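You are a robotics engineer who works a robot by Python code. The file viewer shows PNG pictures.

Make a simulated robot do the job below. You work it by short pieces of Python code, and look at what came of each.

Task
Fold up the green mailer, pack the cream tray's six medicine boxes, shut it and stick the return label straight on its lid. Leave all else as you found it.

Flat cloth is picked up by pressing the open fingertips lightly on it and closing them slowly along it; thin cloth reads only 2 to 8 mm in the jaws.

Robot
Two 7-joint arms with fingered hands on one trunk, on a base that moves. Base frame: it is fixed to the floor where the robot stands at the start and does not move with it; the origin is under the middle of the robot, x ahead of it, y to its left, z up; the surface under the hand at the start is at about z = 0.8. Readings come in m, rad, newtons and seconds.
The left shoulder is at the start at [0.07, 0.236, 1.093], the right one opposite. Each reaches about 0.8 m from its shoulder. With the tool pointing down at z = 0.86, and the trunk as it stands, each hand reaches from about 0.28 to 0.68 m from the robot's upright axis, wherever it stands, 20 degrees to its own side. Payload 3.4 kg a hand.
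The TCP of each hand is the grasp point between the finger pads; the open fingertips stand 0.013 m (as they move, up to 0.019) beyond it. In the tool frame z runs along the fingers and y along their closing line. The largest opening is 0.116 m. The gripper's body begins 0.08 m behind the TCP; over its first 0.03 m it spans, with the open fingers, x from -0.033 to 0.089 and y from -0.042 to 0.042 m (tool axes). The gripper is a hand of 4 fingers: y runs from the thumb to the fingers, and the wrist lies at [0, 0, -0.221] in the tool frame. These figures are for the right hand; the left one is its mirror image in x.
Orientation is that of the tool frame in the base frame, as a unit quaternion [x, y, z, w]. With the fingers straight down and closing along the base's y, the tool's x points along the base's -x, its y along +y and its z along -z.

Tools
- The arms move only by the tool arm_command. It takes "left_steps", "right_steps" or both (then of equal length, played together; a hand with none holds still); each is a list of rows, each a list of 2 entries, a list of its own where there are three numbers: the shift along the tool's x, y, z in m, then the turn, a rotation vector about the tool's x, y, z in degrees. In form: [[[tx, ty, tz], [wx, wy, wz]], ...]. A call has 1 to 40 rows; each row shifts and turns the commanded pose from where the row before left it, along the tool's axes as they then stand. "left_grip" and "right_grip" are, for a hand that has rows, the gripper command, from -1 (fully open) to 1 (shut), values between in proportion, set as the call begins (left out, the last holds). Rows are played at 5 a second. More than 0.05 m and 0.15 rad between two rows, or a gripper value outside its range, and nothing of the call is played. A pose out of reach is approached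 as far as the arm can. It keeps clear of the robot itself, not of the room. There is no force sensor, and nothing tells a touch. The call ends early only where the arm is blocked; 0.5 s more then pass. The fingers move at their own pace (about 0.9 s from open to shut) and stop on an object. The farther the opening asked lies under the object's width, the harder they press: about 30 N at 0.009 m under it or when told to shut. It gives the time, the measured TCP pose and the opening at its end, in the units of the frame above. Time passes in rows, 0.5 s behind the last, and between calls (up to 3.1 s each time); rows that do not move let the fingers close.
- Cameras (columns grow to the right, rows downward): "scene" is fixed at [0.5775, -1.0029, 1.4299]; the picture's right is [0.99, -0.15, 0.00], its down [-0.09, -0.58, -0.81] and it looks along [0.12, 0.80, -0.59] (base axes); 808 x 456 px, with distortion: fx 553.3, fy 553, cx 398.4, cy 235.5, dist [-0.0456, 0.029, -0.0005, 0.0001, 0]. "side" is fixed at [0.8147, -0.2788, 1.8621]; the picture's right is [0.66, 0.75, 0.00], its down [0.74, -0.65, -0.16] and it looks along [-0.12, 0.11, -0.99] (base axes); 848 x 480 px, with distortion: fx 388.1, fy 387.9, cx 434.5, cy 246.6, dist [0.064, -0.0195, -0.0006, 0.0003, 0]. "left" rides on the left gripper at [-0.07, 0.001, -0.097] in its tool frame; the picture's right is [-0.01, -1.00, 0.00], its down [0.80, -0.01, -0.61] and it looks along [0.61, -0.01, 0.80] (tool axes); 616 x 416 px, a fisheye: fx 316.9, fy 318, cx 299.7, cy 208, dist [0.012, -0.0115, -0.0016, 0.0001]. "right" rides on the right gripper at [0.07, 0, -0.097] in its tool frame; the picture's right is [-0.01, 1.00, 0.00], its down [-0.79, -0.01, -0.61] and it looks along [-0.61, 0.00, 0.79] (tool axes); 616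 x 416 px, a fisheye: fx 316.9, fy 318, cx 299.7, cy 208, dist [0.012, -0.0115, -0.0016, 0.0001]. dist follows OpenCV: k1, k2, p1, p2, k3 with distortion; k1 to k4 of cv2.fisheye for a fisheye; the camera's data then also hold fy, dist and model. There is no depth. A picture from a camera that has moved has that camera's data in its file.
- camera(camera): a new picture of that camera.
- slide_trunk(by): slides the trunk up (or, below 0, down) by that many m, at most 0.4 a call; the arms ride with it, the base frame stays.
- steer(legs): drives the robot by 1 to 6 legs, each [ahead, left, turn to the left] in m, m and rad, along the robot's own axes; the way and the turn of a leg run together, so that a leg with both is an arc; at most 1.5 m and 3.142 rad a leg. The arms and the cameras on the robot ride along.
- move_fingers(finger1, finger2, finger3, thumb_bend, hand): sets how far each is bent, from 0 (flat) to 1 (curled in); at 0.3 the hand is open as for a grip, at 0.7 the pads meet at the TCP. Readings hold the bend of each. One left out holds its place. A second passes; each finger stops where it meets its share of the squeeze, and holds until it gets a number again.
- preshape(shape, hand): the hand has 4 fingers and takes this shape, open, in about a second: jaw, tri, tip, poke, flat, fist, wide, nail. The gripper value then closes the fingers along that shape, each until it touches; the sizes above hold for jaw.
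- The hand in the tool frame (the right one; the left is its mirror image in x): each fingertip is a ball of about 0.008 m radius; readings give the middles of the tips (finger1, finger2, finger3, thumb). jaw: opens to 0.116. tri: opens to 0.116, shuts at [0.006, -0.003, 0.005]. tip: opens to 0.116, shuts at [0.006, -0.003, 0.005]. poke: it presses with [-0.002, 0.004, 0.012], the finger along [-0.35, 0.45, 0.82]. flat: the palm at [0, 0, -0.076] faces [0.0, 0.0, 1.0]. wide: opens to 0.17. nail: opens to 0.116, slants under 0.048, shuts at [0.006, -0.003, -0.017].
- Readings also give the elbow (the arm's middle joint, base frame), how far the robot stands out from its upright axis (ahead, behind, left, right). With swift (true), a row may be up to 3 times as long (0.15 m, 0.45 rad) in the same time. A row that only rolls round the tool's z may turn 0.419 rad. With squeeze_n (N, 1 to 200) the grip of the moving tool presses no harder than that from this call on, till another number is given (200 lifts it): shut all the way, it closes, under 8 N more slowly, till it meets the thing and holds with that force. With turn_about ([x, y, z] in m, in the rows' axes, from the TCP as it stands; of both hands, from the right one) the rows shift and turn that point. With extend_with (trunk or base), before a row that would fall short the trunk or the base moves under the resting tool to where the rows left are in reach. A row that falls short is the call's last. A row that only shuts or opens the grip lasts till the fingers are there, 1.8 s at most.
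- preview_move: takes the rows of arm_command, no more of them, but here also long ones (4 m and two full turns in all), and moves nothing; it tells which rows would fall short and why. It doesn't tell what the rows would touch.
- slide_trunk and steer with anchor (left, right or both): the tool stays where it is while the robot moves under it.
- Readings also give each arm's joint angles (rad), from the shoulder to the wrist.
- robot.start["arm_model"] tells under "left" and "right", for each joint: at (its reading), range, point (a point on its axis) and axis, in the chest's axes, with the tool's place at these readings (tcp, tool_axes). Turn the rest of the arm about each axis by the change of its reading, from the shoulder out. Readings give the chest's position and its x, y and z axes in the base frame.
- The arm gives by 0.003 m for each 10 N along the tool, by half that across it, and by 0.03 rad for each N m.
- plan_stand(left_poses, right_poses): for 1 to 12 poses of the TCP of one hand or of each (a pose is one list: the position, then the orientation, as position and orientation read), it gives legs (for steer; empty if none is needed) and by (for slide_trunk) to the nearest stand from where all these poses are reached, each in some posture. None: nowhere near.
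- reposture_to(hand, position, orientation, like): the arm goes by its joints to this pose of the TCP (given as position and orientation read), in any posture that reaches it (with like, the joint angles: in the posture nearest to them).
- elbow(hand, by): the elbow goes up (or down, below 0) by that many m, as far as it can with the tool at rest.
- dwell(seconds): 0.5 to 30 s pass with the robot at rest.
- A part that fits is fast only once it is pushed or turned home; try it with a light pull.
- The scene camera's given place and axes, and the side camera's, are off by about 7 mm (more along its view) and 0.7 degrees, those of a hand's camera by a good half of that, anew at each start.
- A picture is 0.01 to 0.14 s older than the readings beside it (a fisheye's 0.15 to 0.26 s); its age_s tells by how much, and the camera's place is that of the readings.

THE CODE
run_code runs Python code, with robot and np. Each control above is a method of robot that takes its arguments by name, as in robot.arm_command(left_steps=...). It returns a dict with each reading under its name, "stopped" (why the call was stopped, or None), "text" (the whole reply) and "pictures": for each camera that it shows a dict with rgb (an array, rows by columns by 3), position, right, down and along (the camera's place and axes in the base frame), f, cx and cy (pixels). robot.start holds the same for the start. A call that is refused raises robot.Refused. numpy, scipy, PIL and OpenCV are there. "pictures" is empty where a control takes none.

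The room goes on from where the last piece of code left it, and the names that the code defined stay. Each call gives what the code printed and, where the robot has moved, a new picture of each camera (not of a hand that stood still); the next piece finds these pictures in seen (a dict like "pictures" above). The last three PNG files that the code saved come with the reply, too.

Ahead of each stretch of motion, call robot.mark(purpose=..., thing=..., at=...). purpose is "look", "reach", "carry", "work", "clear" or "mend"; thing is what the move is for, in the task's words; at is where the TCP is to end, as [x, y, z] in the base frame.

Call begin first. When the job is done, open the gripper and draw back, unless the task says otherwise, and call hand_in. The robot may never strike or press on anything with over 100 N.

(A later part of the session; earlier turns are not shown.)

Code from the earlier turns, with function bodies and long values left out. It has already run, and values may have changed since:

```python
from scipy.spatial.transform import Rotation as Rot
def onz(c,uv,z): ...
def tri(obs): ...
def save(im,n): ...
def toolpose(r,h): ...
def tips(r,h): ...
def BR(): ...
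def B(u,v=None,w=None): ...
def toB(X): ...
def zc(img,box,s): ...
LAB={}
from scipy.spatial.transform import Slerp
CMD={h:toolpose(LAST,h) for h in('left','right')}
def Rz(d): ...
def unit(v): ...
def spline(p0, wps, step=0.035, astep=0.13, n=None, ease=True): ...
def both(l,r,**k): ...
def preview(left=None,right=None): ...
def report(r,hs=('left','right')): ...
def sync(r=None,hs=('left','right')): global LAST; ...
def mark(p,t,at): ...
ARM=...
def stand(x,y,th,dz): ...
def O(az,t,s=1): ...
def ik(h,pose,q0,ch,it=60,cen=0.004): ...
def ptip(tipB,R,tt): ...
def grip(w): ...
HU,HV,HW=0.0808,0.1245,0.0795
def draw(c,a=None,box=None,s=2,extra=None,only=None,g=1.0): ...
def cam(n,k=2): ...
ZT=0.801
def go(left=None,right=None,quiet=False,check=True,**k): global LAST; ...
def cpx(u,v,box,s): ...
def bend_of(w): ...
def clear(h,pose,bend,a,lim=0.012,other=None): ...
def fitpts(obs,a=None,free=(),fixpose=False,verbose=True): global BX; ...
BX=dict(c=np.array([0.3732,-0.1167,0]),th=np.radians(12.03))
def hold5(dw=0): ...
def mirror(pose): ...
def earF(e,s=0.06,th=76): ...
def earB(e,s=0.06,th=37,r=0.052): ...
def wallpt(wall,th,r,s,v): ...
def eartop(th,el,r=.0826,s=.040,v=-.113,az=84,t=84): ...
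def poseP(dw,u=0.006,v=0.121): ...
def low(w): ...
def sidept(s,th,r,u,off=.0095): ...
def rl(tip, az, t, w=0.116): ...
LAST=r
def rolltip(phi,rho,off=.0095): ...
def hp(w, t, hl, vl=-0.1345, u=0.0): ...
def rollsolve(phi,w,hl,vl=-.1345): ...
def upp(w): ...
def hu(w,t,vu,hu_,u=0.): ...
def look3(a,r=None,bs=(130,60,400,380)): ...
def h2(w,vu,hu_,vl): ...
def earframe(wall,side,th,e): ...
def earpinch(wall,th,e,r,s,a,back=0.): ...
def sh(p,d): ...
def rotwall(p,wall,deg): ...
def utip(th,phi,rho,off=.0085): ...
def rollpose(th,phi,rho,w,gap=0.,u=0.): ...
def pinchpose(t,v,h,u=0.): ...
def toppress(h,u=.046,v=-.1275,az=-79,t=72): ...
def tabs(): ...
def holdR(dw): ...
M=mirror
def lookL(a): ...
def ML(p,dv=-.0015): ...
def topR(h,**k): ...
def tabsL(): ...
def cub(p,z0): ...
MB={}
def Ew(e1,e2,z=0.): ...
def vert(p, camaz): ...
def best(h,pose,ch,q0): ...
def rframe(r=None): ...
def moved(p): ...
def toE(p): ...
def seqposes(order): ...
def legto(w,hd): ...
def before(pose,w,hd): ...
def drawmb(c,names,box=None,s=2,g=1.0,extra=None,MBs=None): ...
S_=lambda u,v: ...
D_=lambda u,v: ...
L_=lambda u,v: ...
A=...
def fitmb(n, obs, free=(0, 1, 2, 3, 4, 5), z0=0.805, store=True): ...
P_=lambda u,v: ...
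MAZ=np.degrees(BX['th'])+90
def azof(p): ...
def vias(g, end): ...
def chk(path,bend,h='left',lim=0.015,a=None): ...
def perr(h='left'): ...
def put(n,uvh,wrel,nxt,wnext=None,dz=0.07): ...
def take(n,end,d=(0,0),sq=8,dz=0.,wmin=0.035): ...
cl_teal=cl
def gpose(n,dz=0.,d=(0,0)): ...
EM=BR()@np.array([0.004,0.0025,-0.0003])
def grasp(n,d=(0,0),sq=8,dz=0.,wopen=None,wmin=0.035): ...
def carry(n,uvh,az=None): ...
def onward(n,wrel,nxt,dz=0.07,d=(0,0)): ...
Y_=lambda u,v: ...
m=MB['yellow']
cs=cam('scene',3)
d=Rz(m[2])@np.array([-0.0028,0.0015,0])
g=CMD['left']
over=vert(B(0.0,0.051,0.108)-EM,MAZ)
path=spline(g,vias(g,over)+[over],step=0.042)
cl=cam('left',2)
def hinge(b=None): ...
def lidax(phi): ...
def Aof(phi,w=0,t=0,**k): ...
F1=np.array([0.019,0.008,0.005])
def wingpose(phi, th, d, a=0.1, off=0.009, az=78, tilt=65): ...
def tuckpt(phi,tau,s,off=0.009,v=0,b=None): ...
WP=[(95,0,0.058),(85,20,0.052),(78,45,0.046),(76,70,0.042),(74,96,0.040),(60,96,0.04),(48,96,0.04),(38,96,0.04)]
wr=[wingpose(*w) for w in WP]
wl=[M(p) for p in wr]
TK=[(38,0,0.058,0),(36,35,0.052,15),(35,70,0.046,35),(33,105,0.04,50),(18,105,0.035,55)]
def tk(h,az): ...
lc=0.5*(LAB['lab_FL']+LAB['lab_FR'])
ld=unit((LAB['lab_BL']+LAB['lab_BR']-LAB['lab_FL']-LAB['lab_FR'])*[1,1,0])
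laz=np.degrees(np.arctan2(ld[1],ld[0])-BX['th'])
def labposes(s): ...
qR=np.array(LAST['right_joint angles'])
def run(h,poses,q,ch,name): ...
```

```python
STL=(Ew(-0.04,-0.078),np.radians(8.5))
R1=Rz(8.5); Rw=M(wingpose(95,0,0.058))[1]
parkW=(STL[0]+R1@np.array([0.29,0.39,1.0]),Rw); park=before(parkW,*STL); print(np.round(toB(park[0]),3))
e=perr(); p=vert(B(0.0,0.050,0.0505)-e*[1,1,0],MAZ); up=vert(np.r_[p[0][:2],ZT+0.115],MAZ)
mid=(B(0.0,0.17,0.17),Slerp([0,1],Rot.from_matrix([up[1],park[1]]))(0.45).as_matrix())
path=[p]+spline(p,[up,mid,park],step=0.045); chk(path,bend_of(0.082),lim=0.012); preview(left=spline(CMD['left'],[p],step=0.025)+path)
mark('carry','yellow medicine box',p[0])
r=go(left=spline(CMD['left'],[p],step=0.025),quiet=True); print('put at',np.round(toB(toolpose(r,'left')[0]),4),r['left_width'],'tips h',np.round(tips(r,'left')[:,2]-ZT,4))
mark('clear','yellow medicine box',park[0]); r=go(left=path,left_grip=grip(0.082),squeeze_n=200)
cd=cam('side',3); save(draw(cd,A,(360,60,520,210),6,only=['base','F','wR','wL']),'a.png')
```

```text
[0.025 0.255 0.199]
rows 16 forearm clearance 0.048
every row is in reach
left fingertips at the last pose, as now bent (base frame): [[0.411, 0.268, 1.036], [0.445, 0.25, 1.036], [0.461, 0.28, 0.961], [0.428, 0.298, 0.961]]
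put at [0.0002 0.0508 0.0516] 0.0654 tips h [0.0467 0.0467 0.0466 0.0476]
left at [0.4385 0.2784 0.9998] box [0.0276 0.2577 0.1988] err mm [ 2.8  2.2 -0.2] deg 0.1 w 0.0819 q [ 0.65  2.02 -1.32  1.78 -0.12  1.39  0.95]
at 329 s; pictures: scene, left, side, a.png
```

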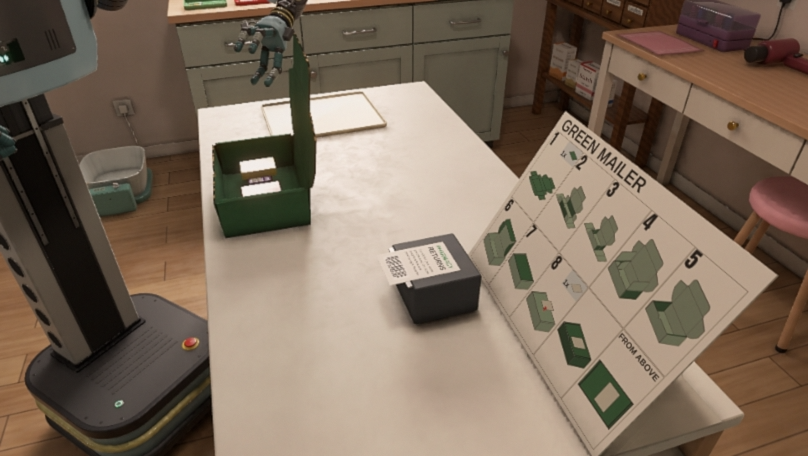

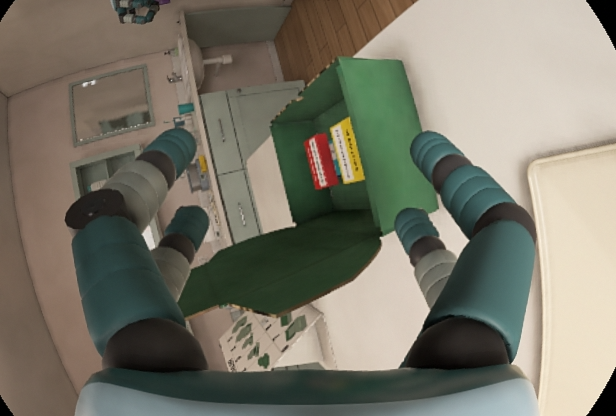

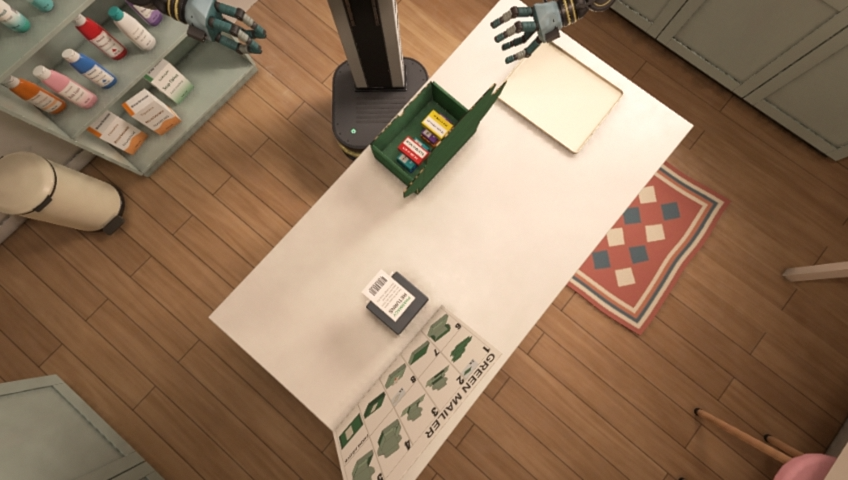

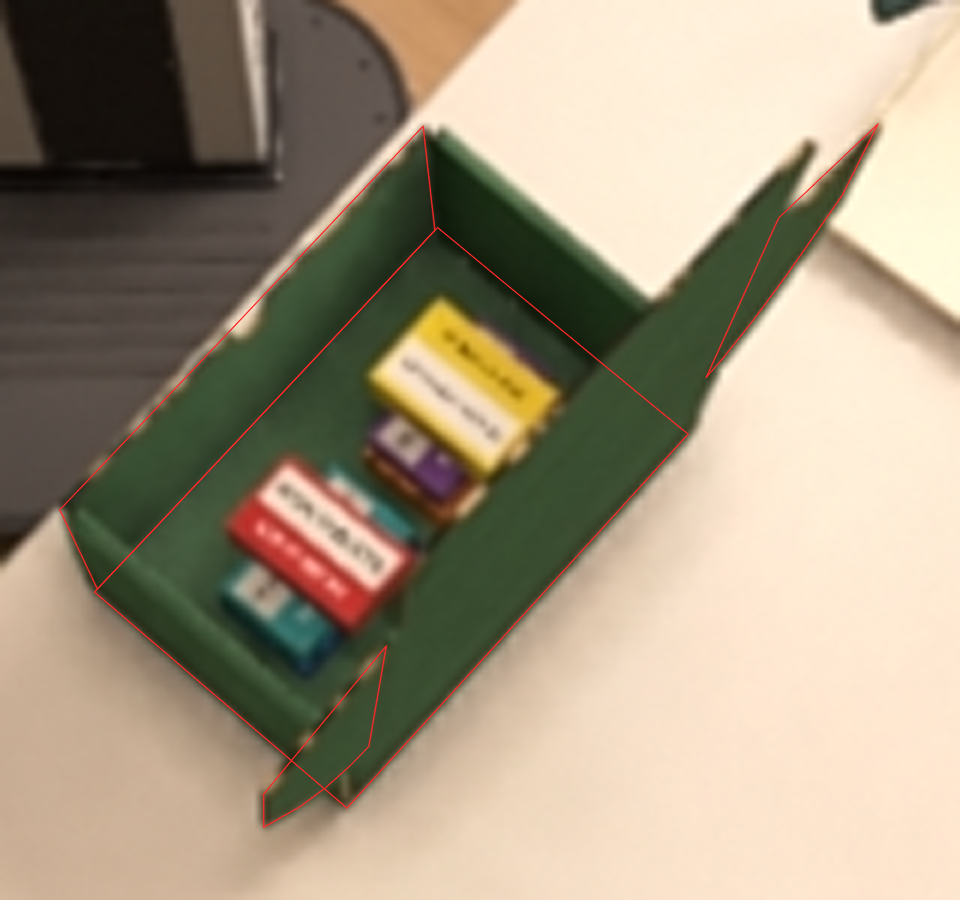

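```python
mark('reach','green mailer lid wings',parkW[0])
r=robot.steer(legs=[legto(*STL)]); sync(r); print(r['stopped'],r['robot x, y, heading'],toE(r['robot x, y, heading']),np.degrees(r['robot x, y, heading'][2])-8.5,r['chest position'],r['stands out']); report(r)
cl=cam('left',2); cr=cam('right',2); cd=cam('side',3); cs=cam('scene',3)
on=['base','F','B','lid','tuck','wL','wR','oL','oR']
save(draw(cl,A,None,2,g=0.7,only=on),'a.png'); save(draw(cr,A,None,2,g=0.7,only=on),'b.png')
print(r['right_fingertips'])
```

```text
None [-0.0271, -0.0845, 0.157] [-0.03929223 -0.07956621] 0.4954373835539254 [-0.0265, -0.0834, 1.1887] [0.347, 0.263, 0.646, 0.557]
left at [0.1969 0.3495 0.9991] box [-0.2028  0.3594  0.1981] err mm [0. 0. 0.] deg 0.0 w 0.0819 q [ 0.65  2.02 -1.32  1.78 -0.12  1.39  0.95]
right at [ 0.3132 -0.2063  1.0597] box [-0.1594 -0.2068  0.2587] err mm [0. 0. 0.] deg 0.0 w 0.0 q [ 0.55  2.08 -1.    2.5   0.17  0.68  1.06]
[[0.0196, 0.008, 0.0036], [-0.0188, 0.0051, 0.0046], [-0.0185, -0.005, 0.0048], [0.0193, -0.0029, 0.0035]]
at 331 s; pictures: scene, right, left, side, a.png, b.png
```

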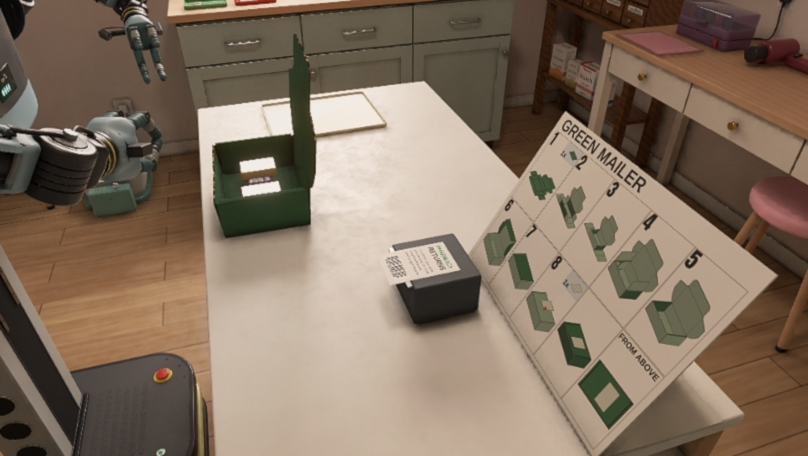

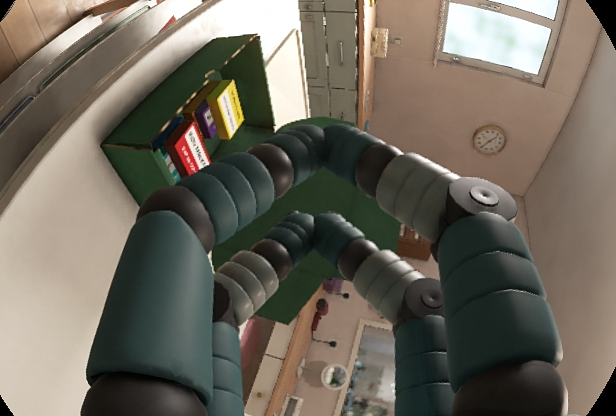

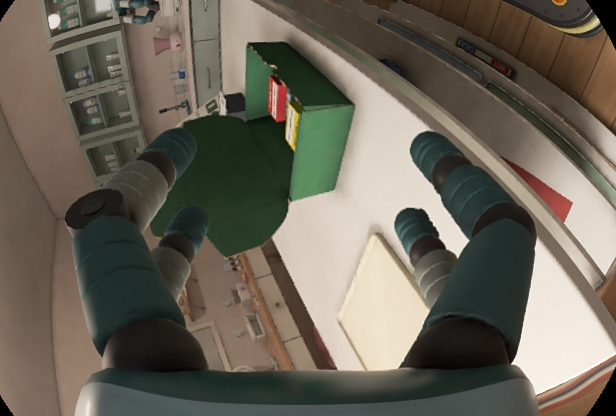

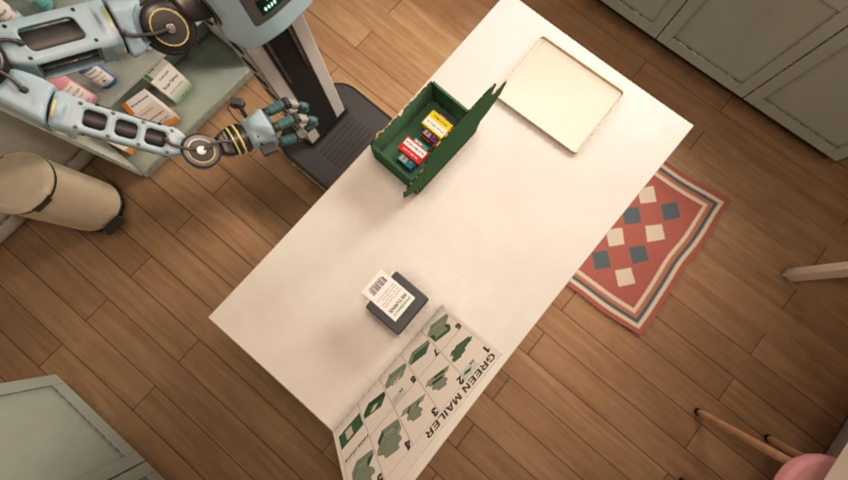

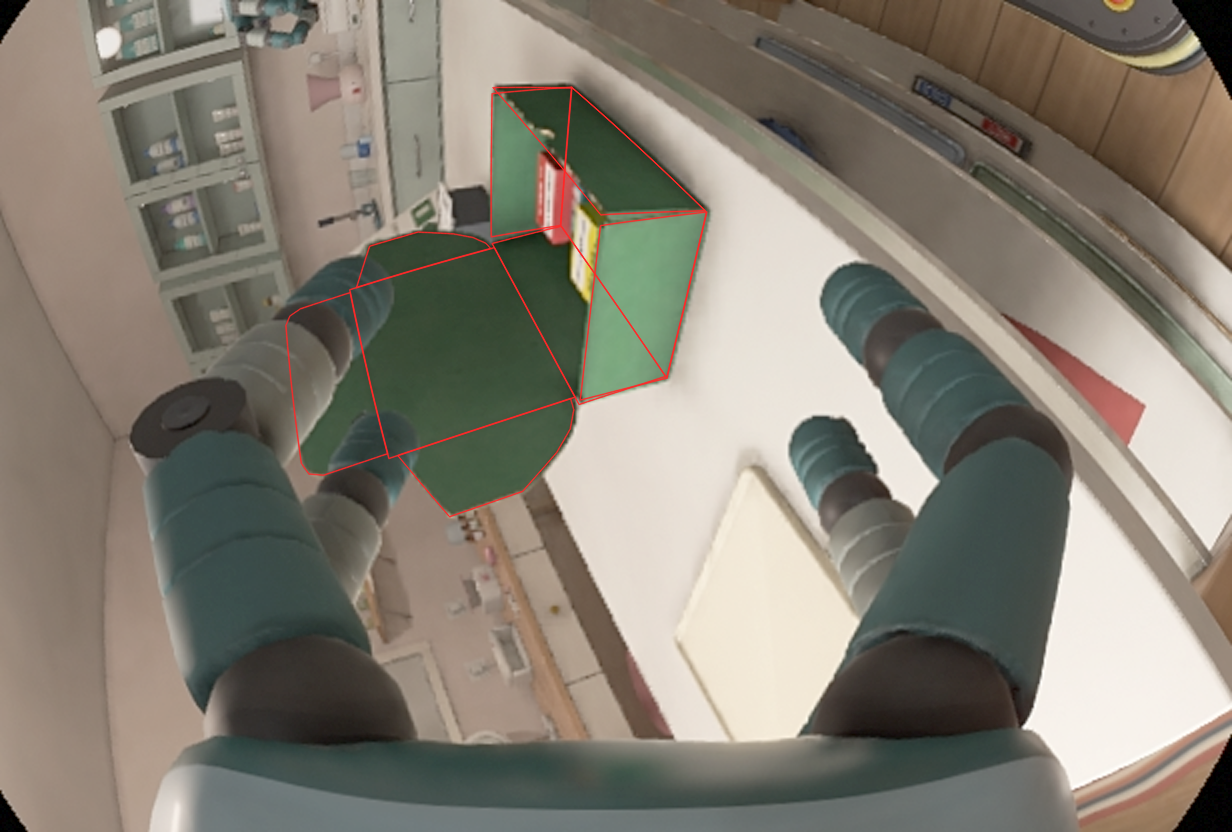

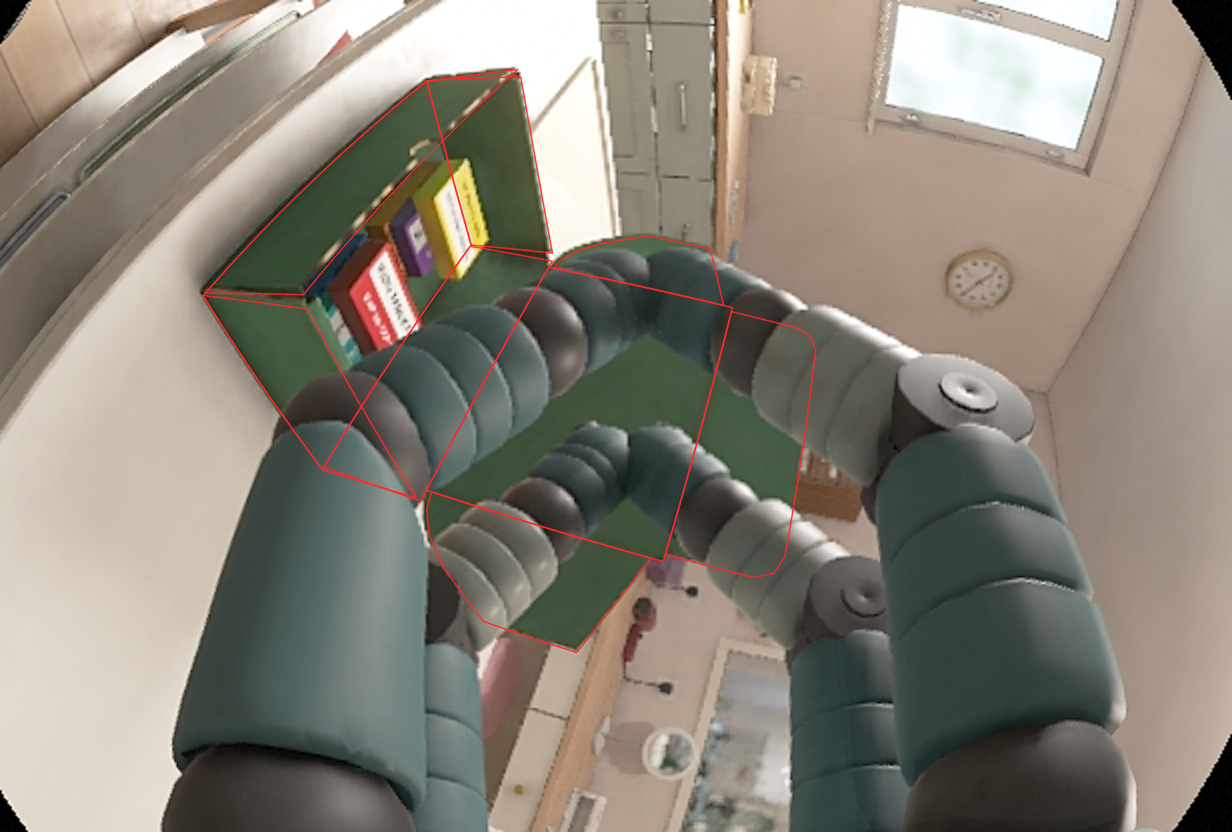

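```python
pre=wingpose(95.5,0,0.058,off=0.019); out=sh(pre,[-0.012,-0.040,0]); out0=sh(pre,[-0.10,-0.055,0.03])
l,r_=both([M(sh(pre,[-0.09,-0.075,0.012])),M(out),M(pre)],[out0,out,pre],step=0.042)
chk(l,0.7,'left',0.012); chk(r_,0.7,'right',0.012)
mark('reach','green mailer lid wings',pre[0]); r=go(left=l,right=r_,left_grip=1,right_grip=1,squeeze_n=12)
cl=cam('left',2); cr=cam('right',2)
save(draw(cl,A,None,2,g=0.7,only=on,extra=tips(r,'left')),'a.png'); save(draw(cr,A,None,2,g=0.7,only=on,extra=tips(r,'right')),'b.png')
print(np.round(toB(tips(r,'left')),4)); print(np.round(toB(tips(r,'right')),4))
```

```text
9 [0.132 0.2   0.174] wL~f1.tip 9; wL~f1.2 10
10 [0.134 0.184 0.174] wL~f1.1 4; wL~f1.2 7
rows 11 forearm clearance 0.161
9 [ 0.131 -0.198  0.174] wR~f1.tip 8; wR~f1.2 9
10 [ 0.134 -0.184  0.174] wR~f1.1 4; wR~f1.2 7
rows 11 forearm clearance 0.161
left at [0.5534 0.2177 0.9734] box [0.1337 0.1826 0.1724] err mm [-0.2 -1.1 -1.3] deg 0.4 w 0.0 q [ 1.1   0.71 -1.    0.85 -0.86  1.34  1.61]
right at [ 0.6014 -0.1448  0.9734] box [ 0.1344 -0.1831  0.1724] err mm [ 0.5  0.6 -1.3] deg 0.2 w 0.0 q [ 0.9   0.67 -0.74  1.12 -1.12  1.21  1.83]
[[0.1165 0.1718 0.1769]
 [0.1532 0.1812 0.1755]
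 [0.1525 0.1856 0.1662]
 [0.116  0.1755 0.1667]]
[[ 0.1166 -0.1726  0.1782]
 [ 0.1541 -0.1807  0.1751]
 [ 0.1529 -0.1847  0.1658]
 [ 0.1159 -0.1772  0.1683]]
at 335 s; pictures: scene, right, left, side, a.png, b.png
```

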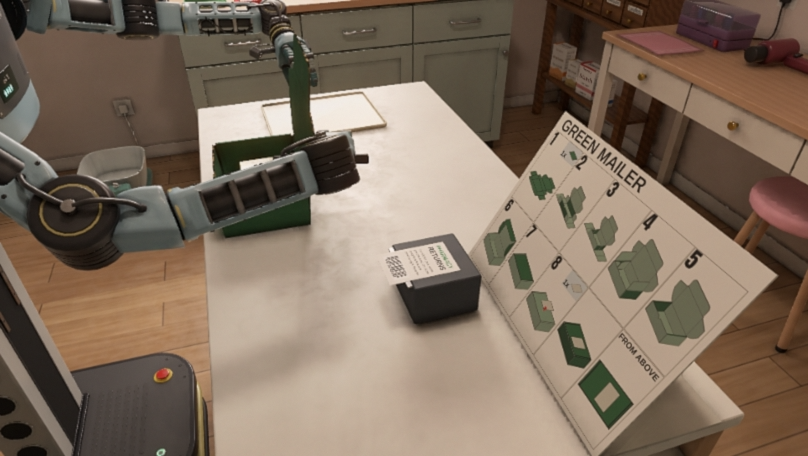

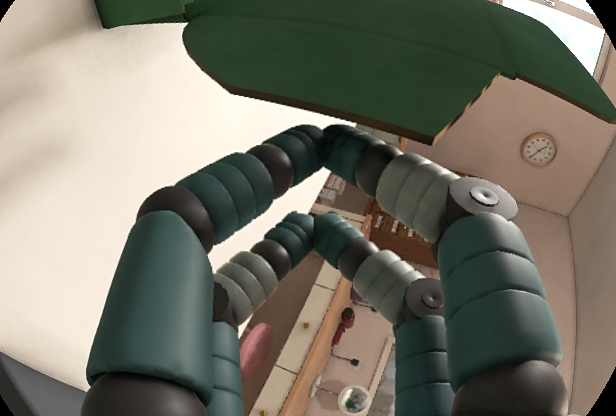

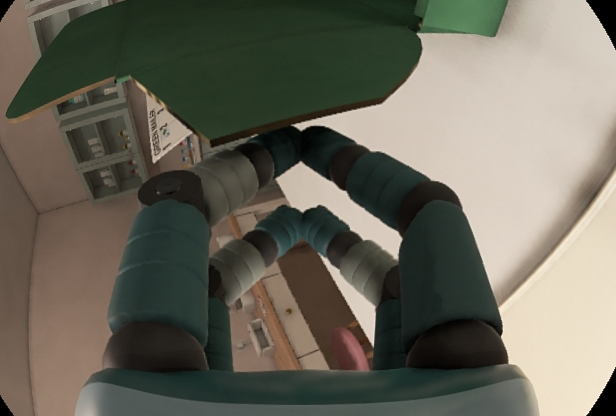

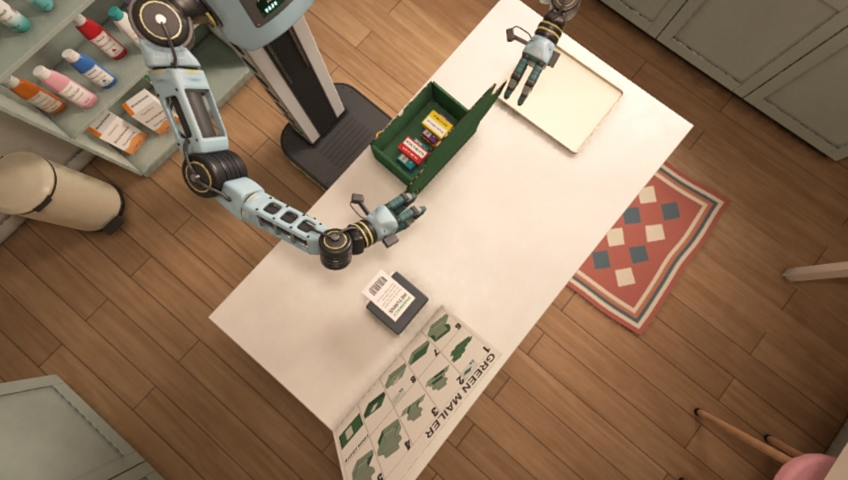

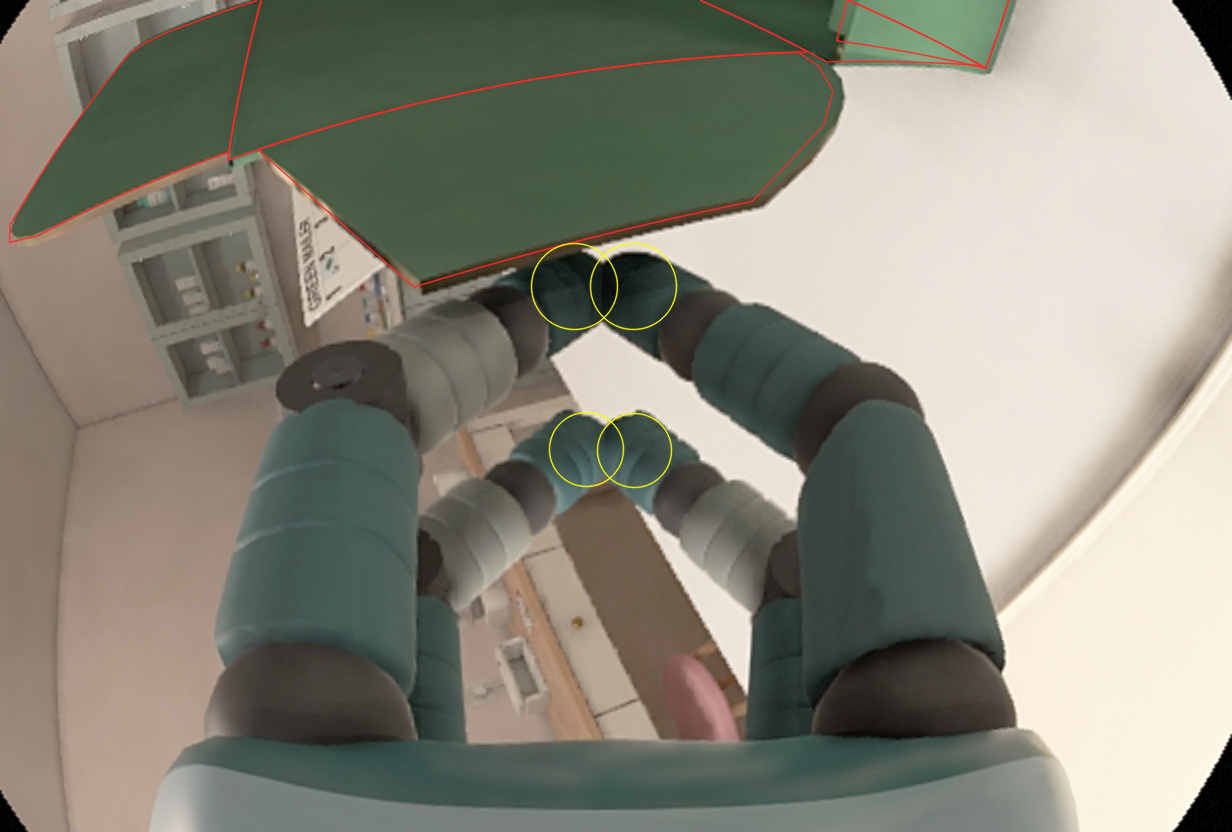

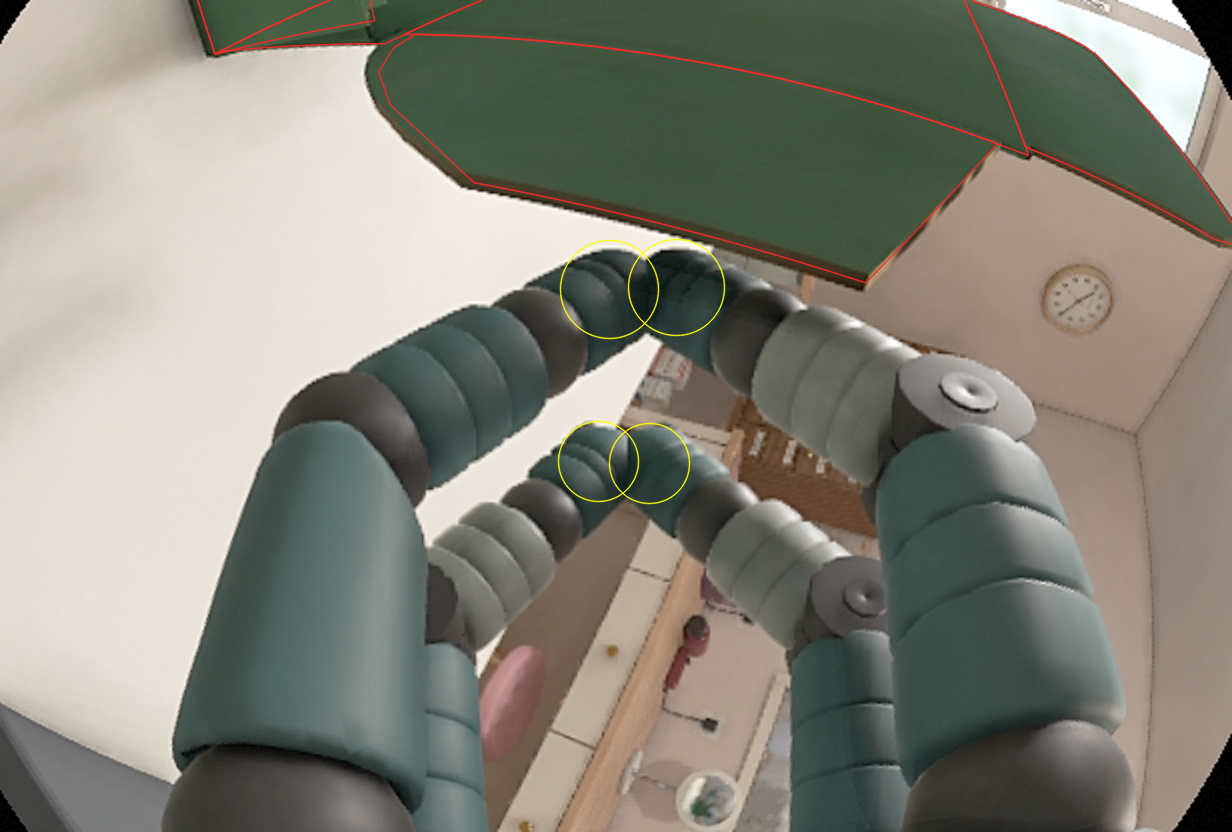

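```python
F1=np.array([0.019,0.0055,0.004])
def wp(*a,**k): k.setdefault('off',0.0095); return wingpose(*a,**k)
WP=[(93,5,0.056),(85,20,0.051),(79,45,0.045),(76,70,0.042),(74,96,0.040)]
W=[wp(*w) for w in WP]
l,r_=both([M(p) for p in W],W,step=0.016); print(len(l))
mark('work','green mailer lid wings',W[-1][0]); r=go(left=l,right=r_)
cl=cam('left',2); cr=cam('right',2); cd=cam('side',3); a=Aof(74,96)
save(draw(cl,a,None,2,g=0.7,only=on),'a.png'); save(draw(cr,a,None,2,g=0.7,only=on),'b.png'); save(draw(cd,a,(350,60,520,220),6,only=on),'c.png')
```

```text
9
left at [0.4659 0.1528 0.9637] box [0.0385 0.1296 0.1627] err mm [-0.5  0.5 -0. ] deg 0.4 w 0.0 q [ 0.86  1.05 -1.03  1.57 -0.8   0.96  1.77]
right at [ 0.5001 -0.103   0.9634] box [ 0.0393 -0.1285  0.1624] err mm [ 0.3  0.5 -0.3] deg 0.3 w 0.0 q [ 0.64  0.88 -0.76  1.7  -1.16  0.91  2.05]
at 338 s; pictures: scene, right, left, side, a.png, b.png, c.png
```

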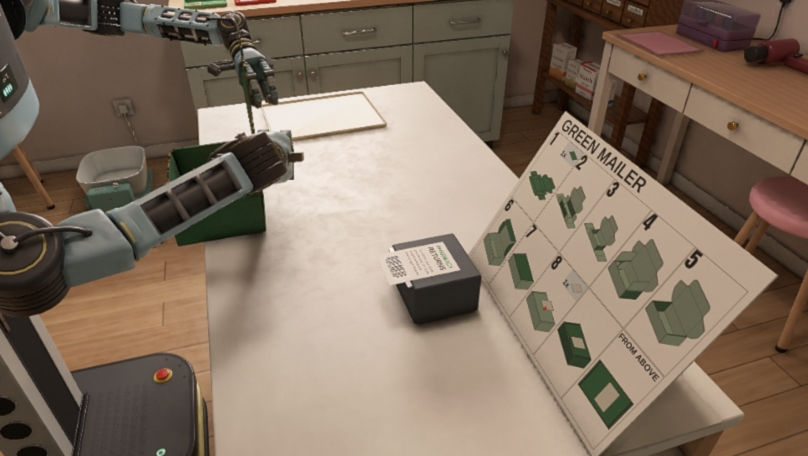

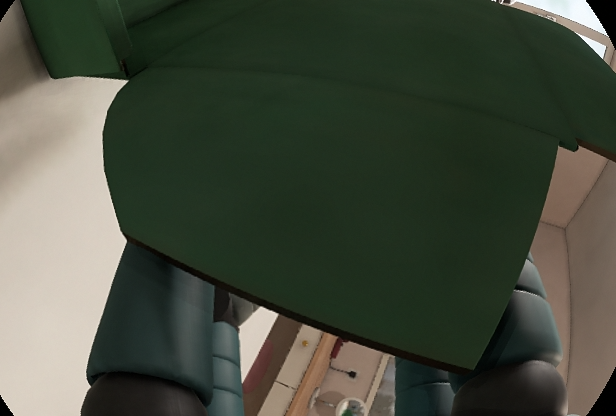

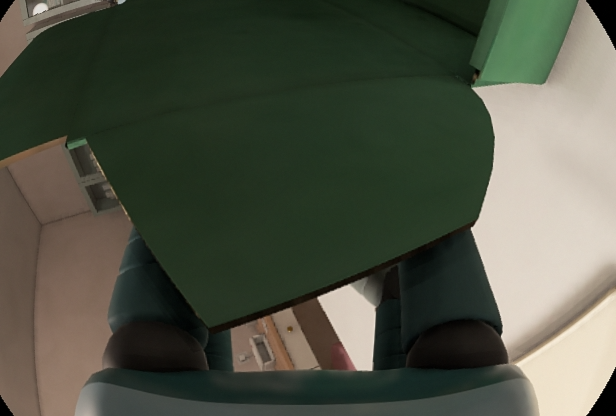

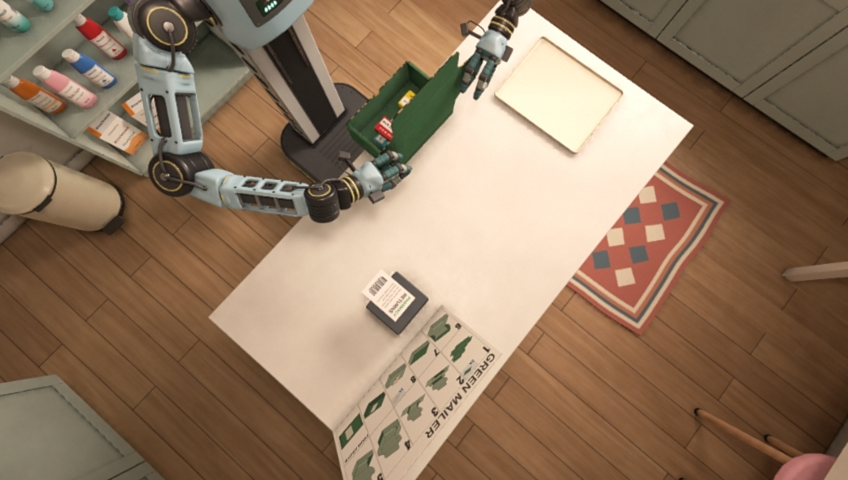

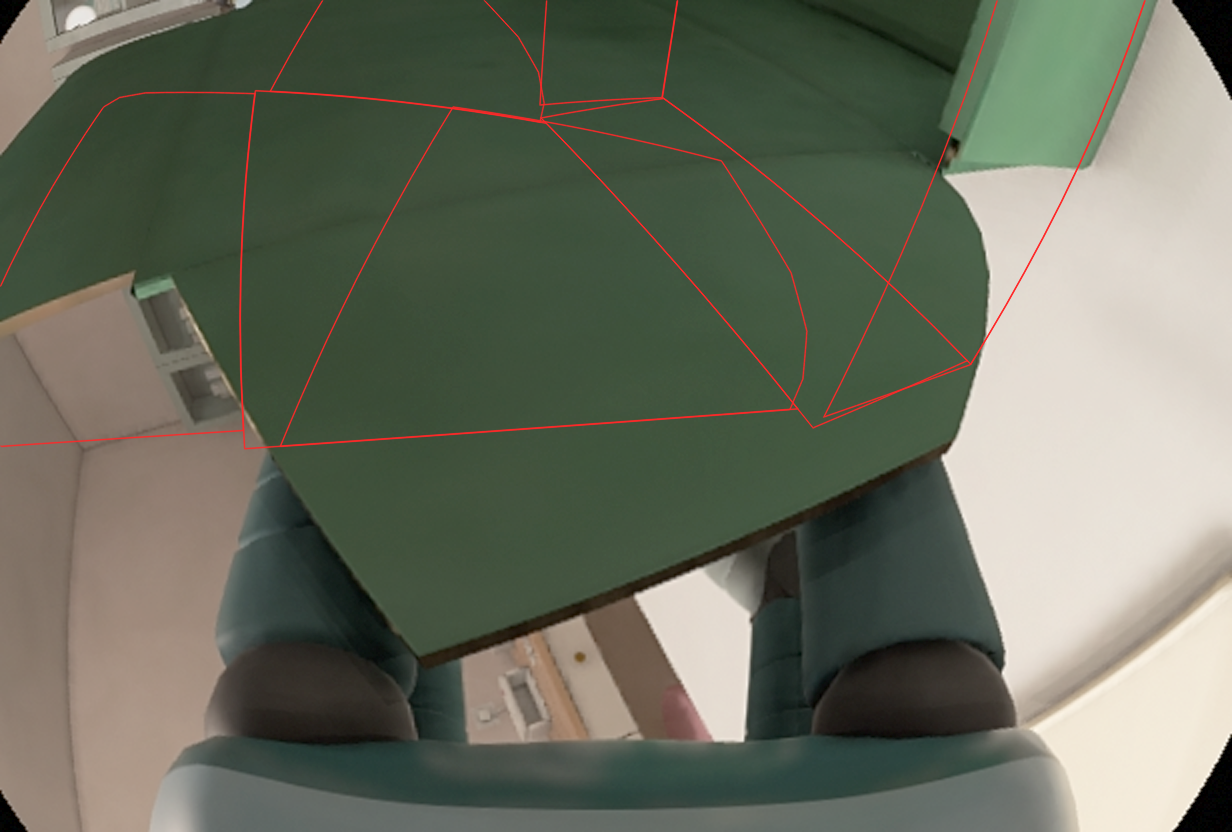

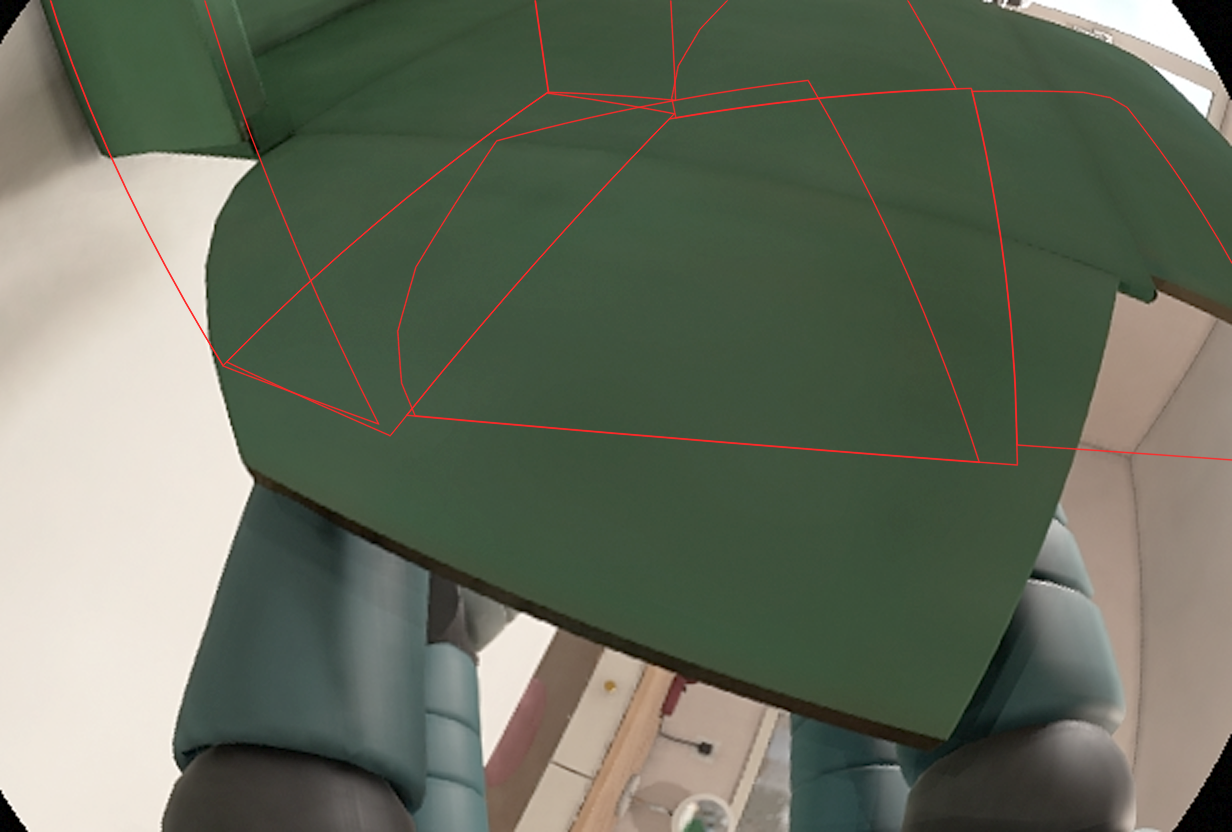

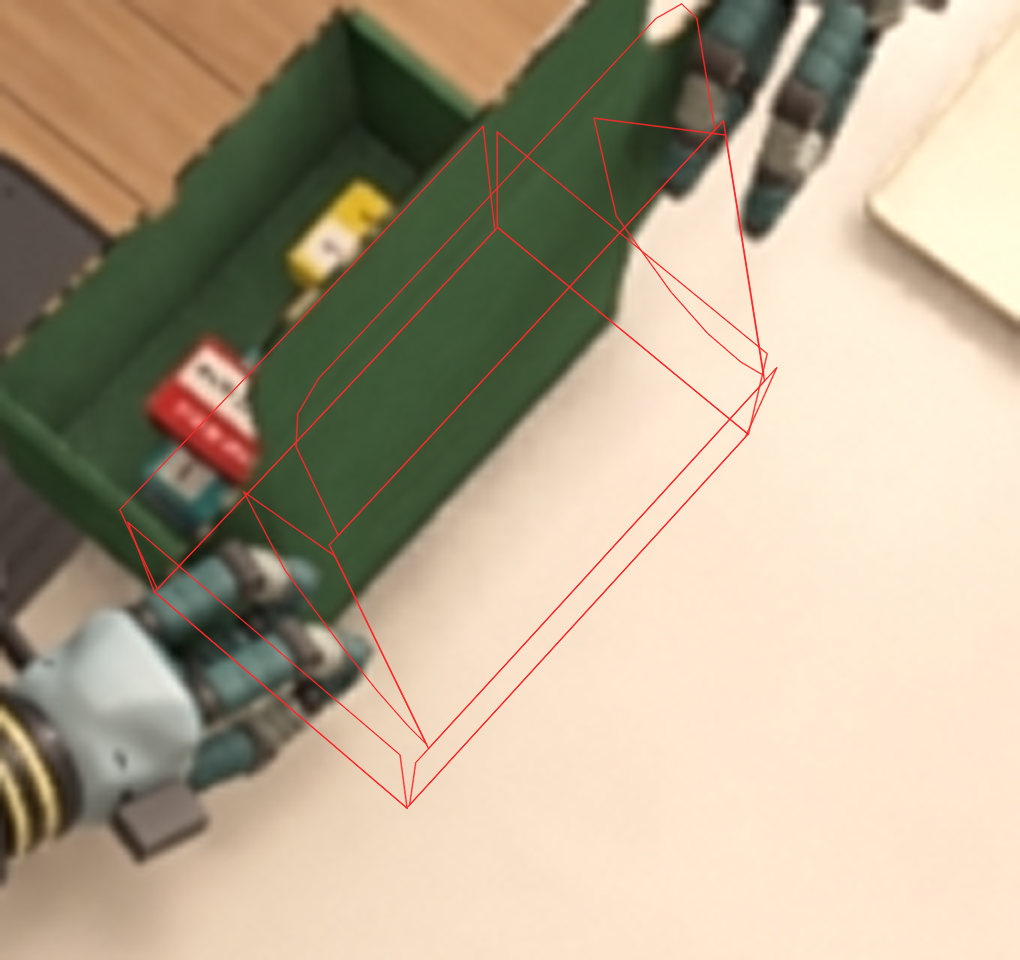

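```python
cs=cam('scene',3)
BX['c']=BX['c']-0.083*BR()[:,0]
a=Aof(90,12)
a=fitpts([(cl,L_(422,661),'wL',5),(cl,L_(950,447),'wL',4),(cl,L_(172,277),'wL',6),(cl,L_(1092,166),'oL',3),(cr,L_(946,745),'wR',5),(cr,L_(250,474),'wR',4),(cr,L_(1117,284),'wR',6),(cr,L_(104,154),'oR',3),(cs,np.array([177,245.5]),'oR',0),(cs,np.array([265,231.5]),'oR',3)],a,free=('lid','wL','wR','B'))
A=a; print('phi',180-A['B']-A['lid'],'E',toE(BX['c']))
save(draw(cl,A,None,2,g=0.7,only=on,extra=tips(r,'left')),'a.png'); save(draw(cr,A,None,2,g=0.7,only=on,extra=tips(r,'right')),'b.png')
im1=draw(cd,A,(335,30,515,200),4,only=on); im2=draw(cs,A,(140,20,320,260),3,g=0.7,only=on); save(np.hstack([im1,im2[:680]]),'c.png')
print(clear('left',toolpose(r,'left'),0.7,A)); print(clear('right',toolpose(r,'right'),0.7,A))
```

```text
pose [0.3561 0.008  0.    ] 7.66 {'F': 85.0, 'B': 87.3, 'lid': -0.2, 'eFL': 90.0, 'eFR': 90.0, 'eBL': 90.0, 'eBR': 90.0, 'oR': 90.0, 'iR': 180.0, 'oL': 90.0, 'iL': 180.0, 'wL': 1.6, 'wR': 2.1, 'tuck': 0.0} res mm [1.  2.2 0.9 4.  2.3 1.4 2.5 2.6 1.9 1.9]
phi 92.82772832235754 E [ 0.353326   -0.04471228]
wL~f4.0 -0; wL~f1.0 1
wR~f4.0 0; wR~f1.0 0
at 340 s; pictures: a.png, b.png, c.png
```

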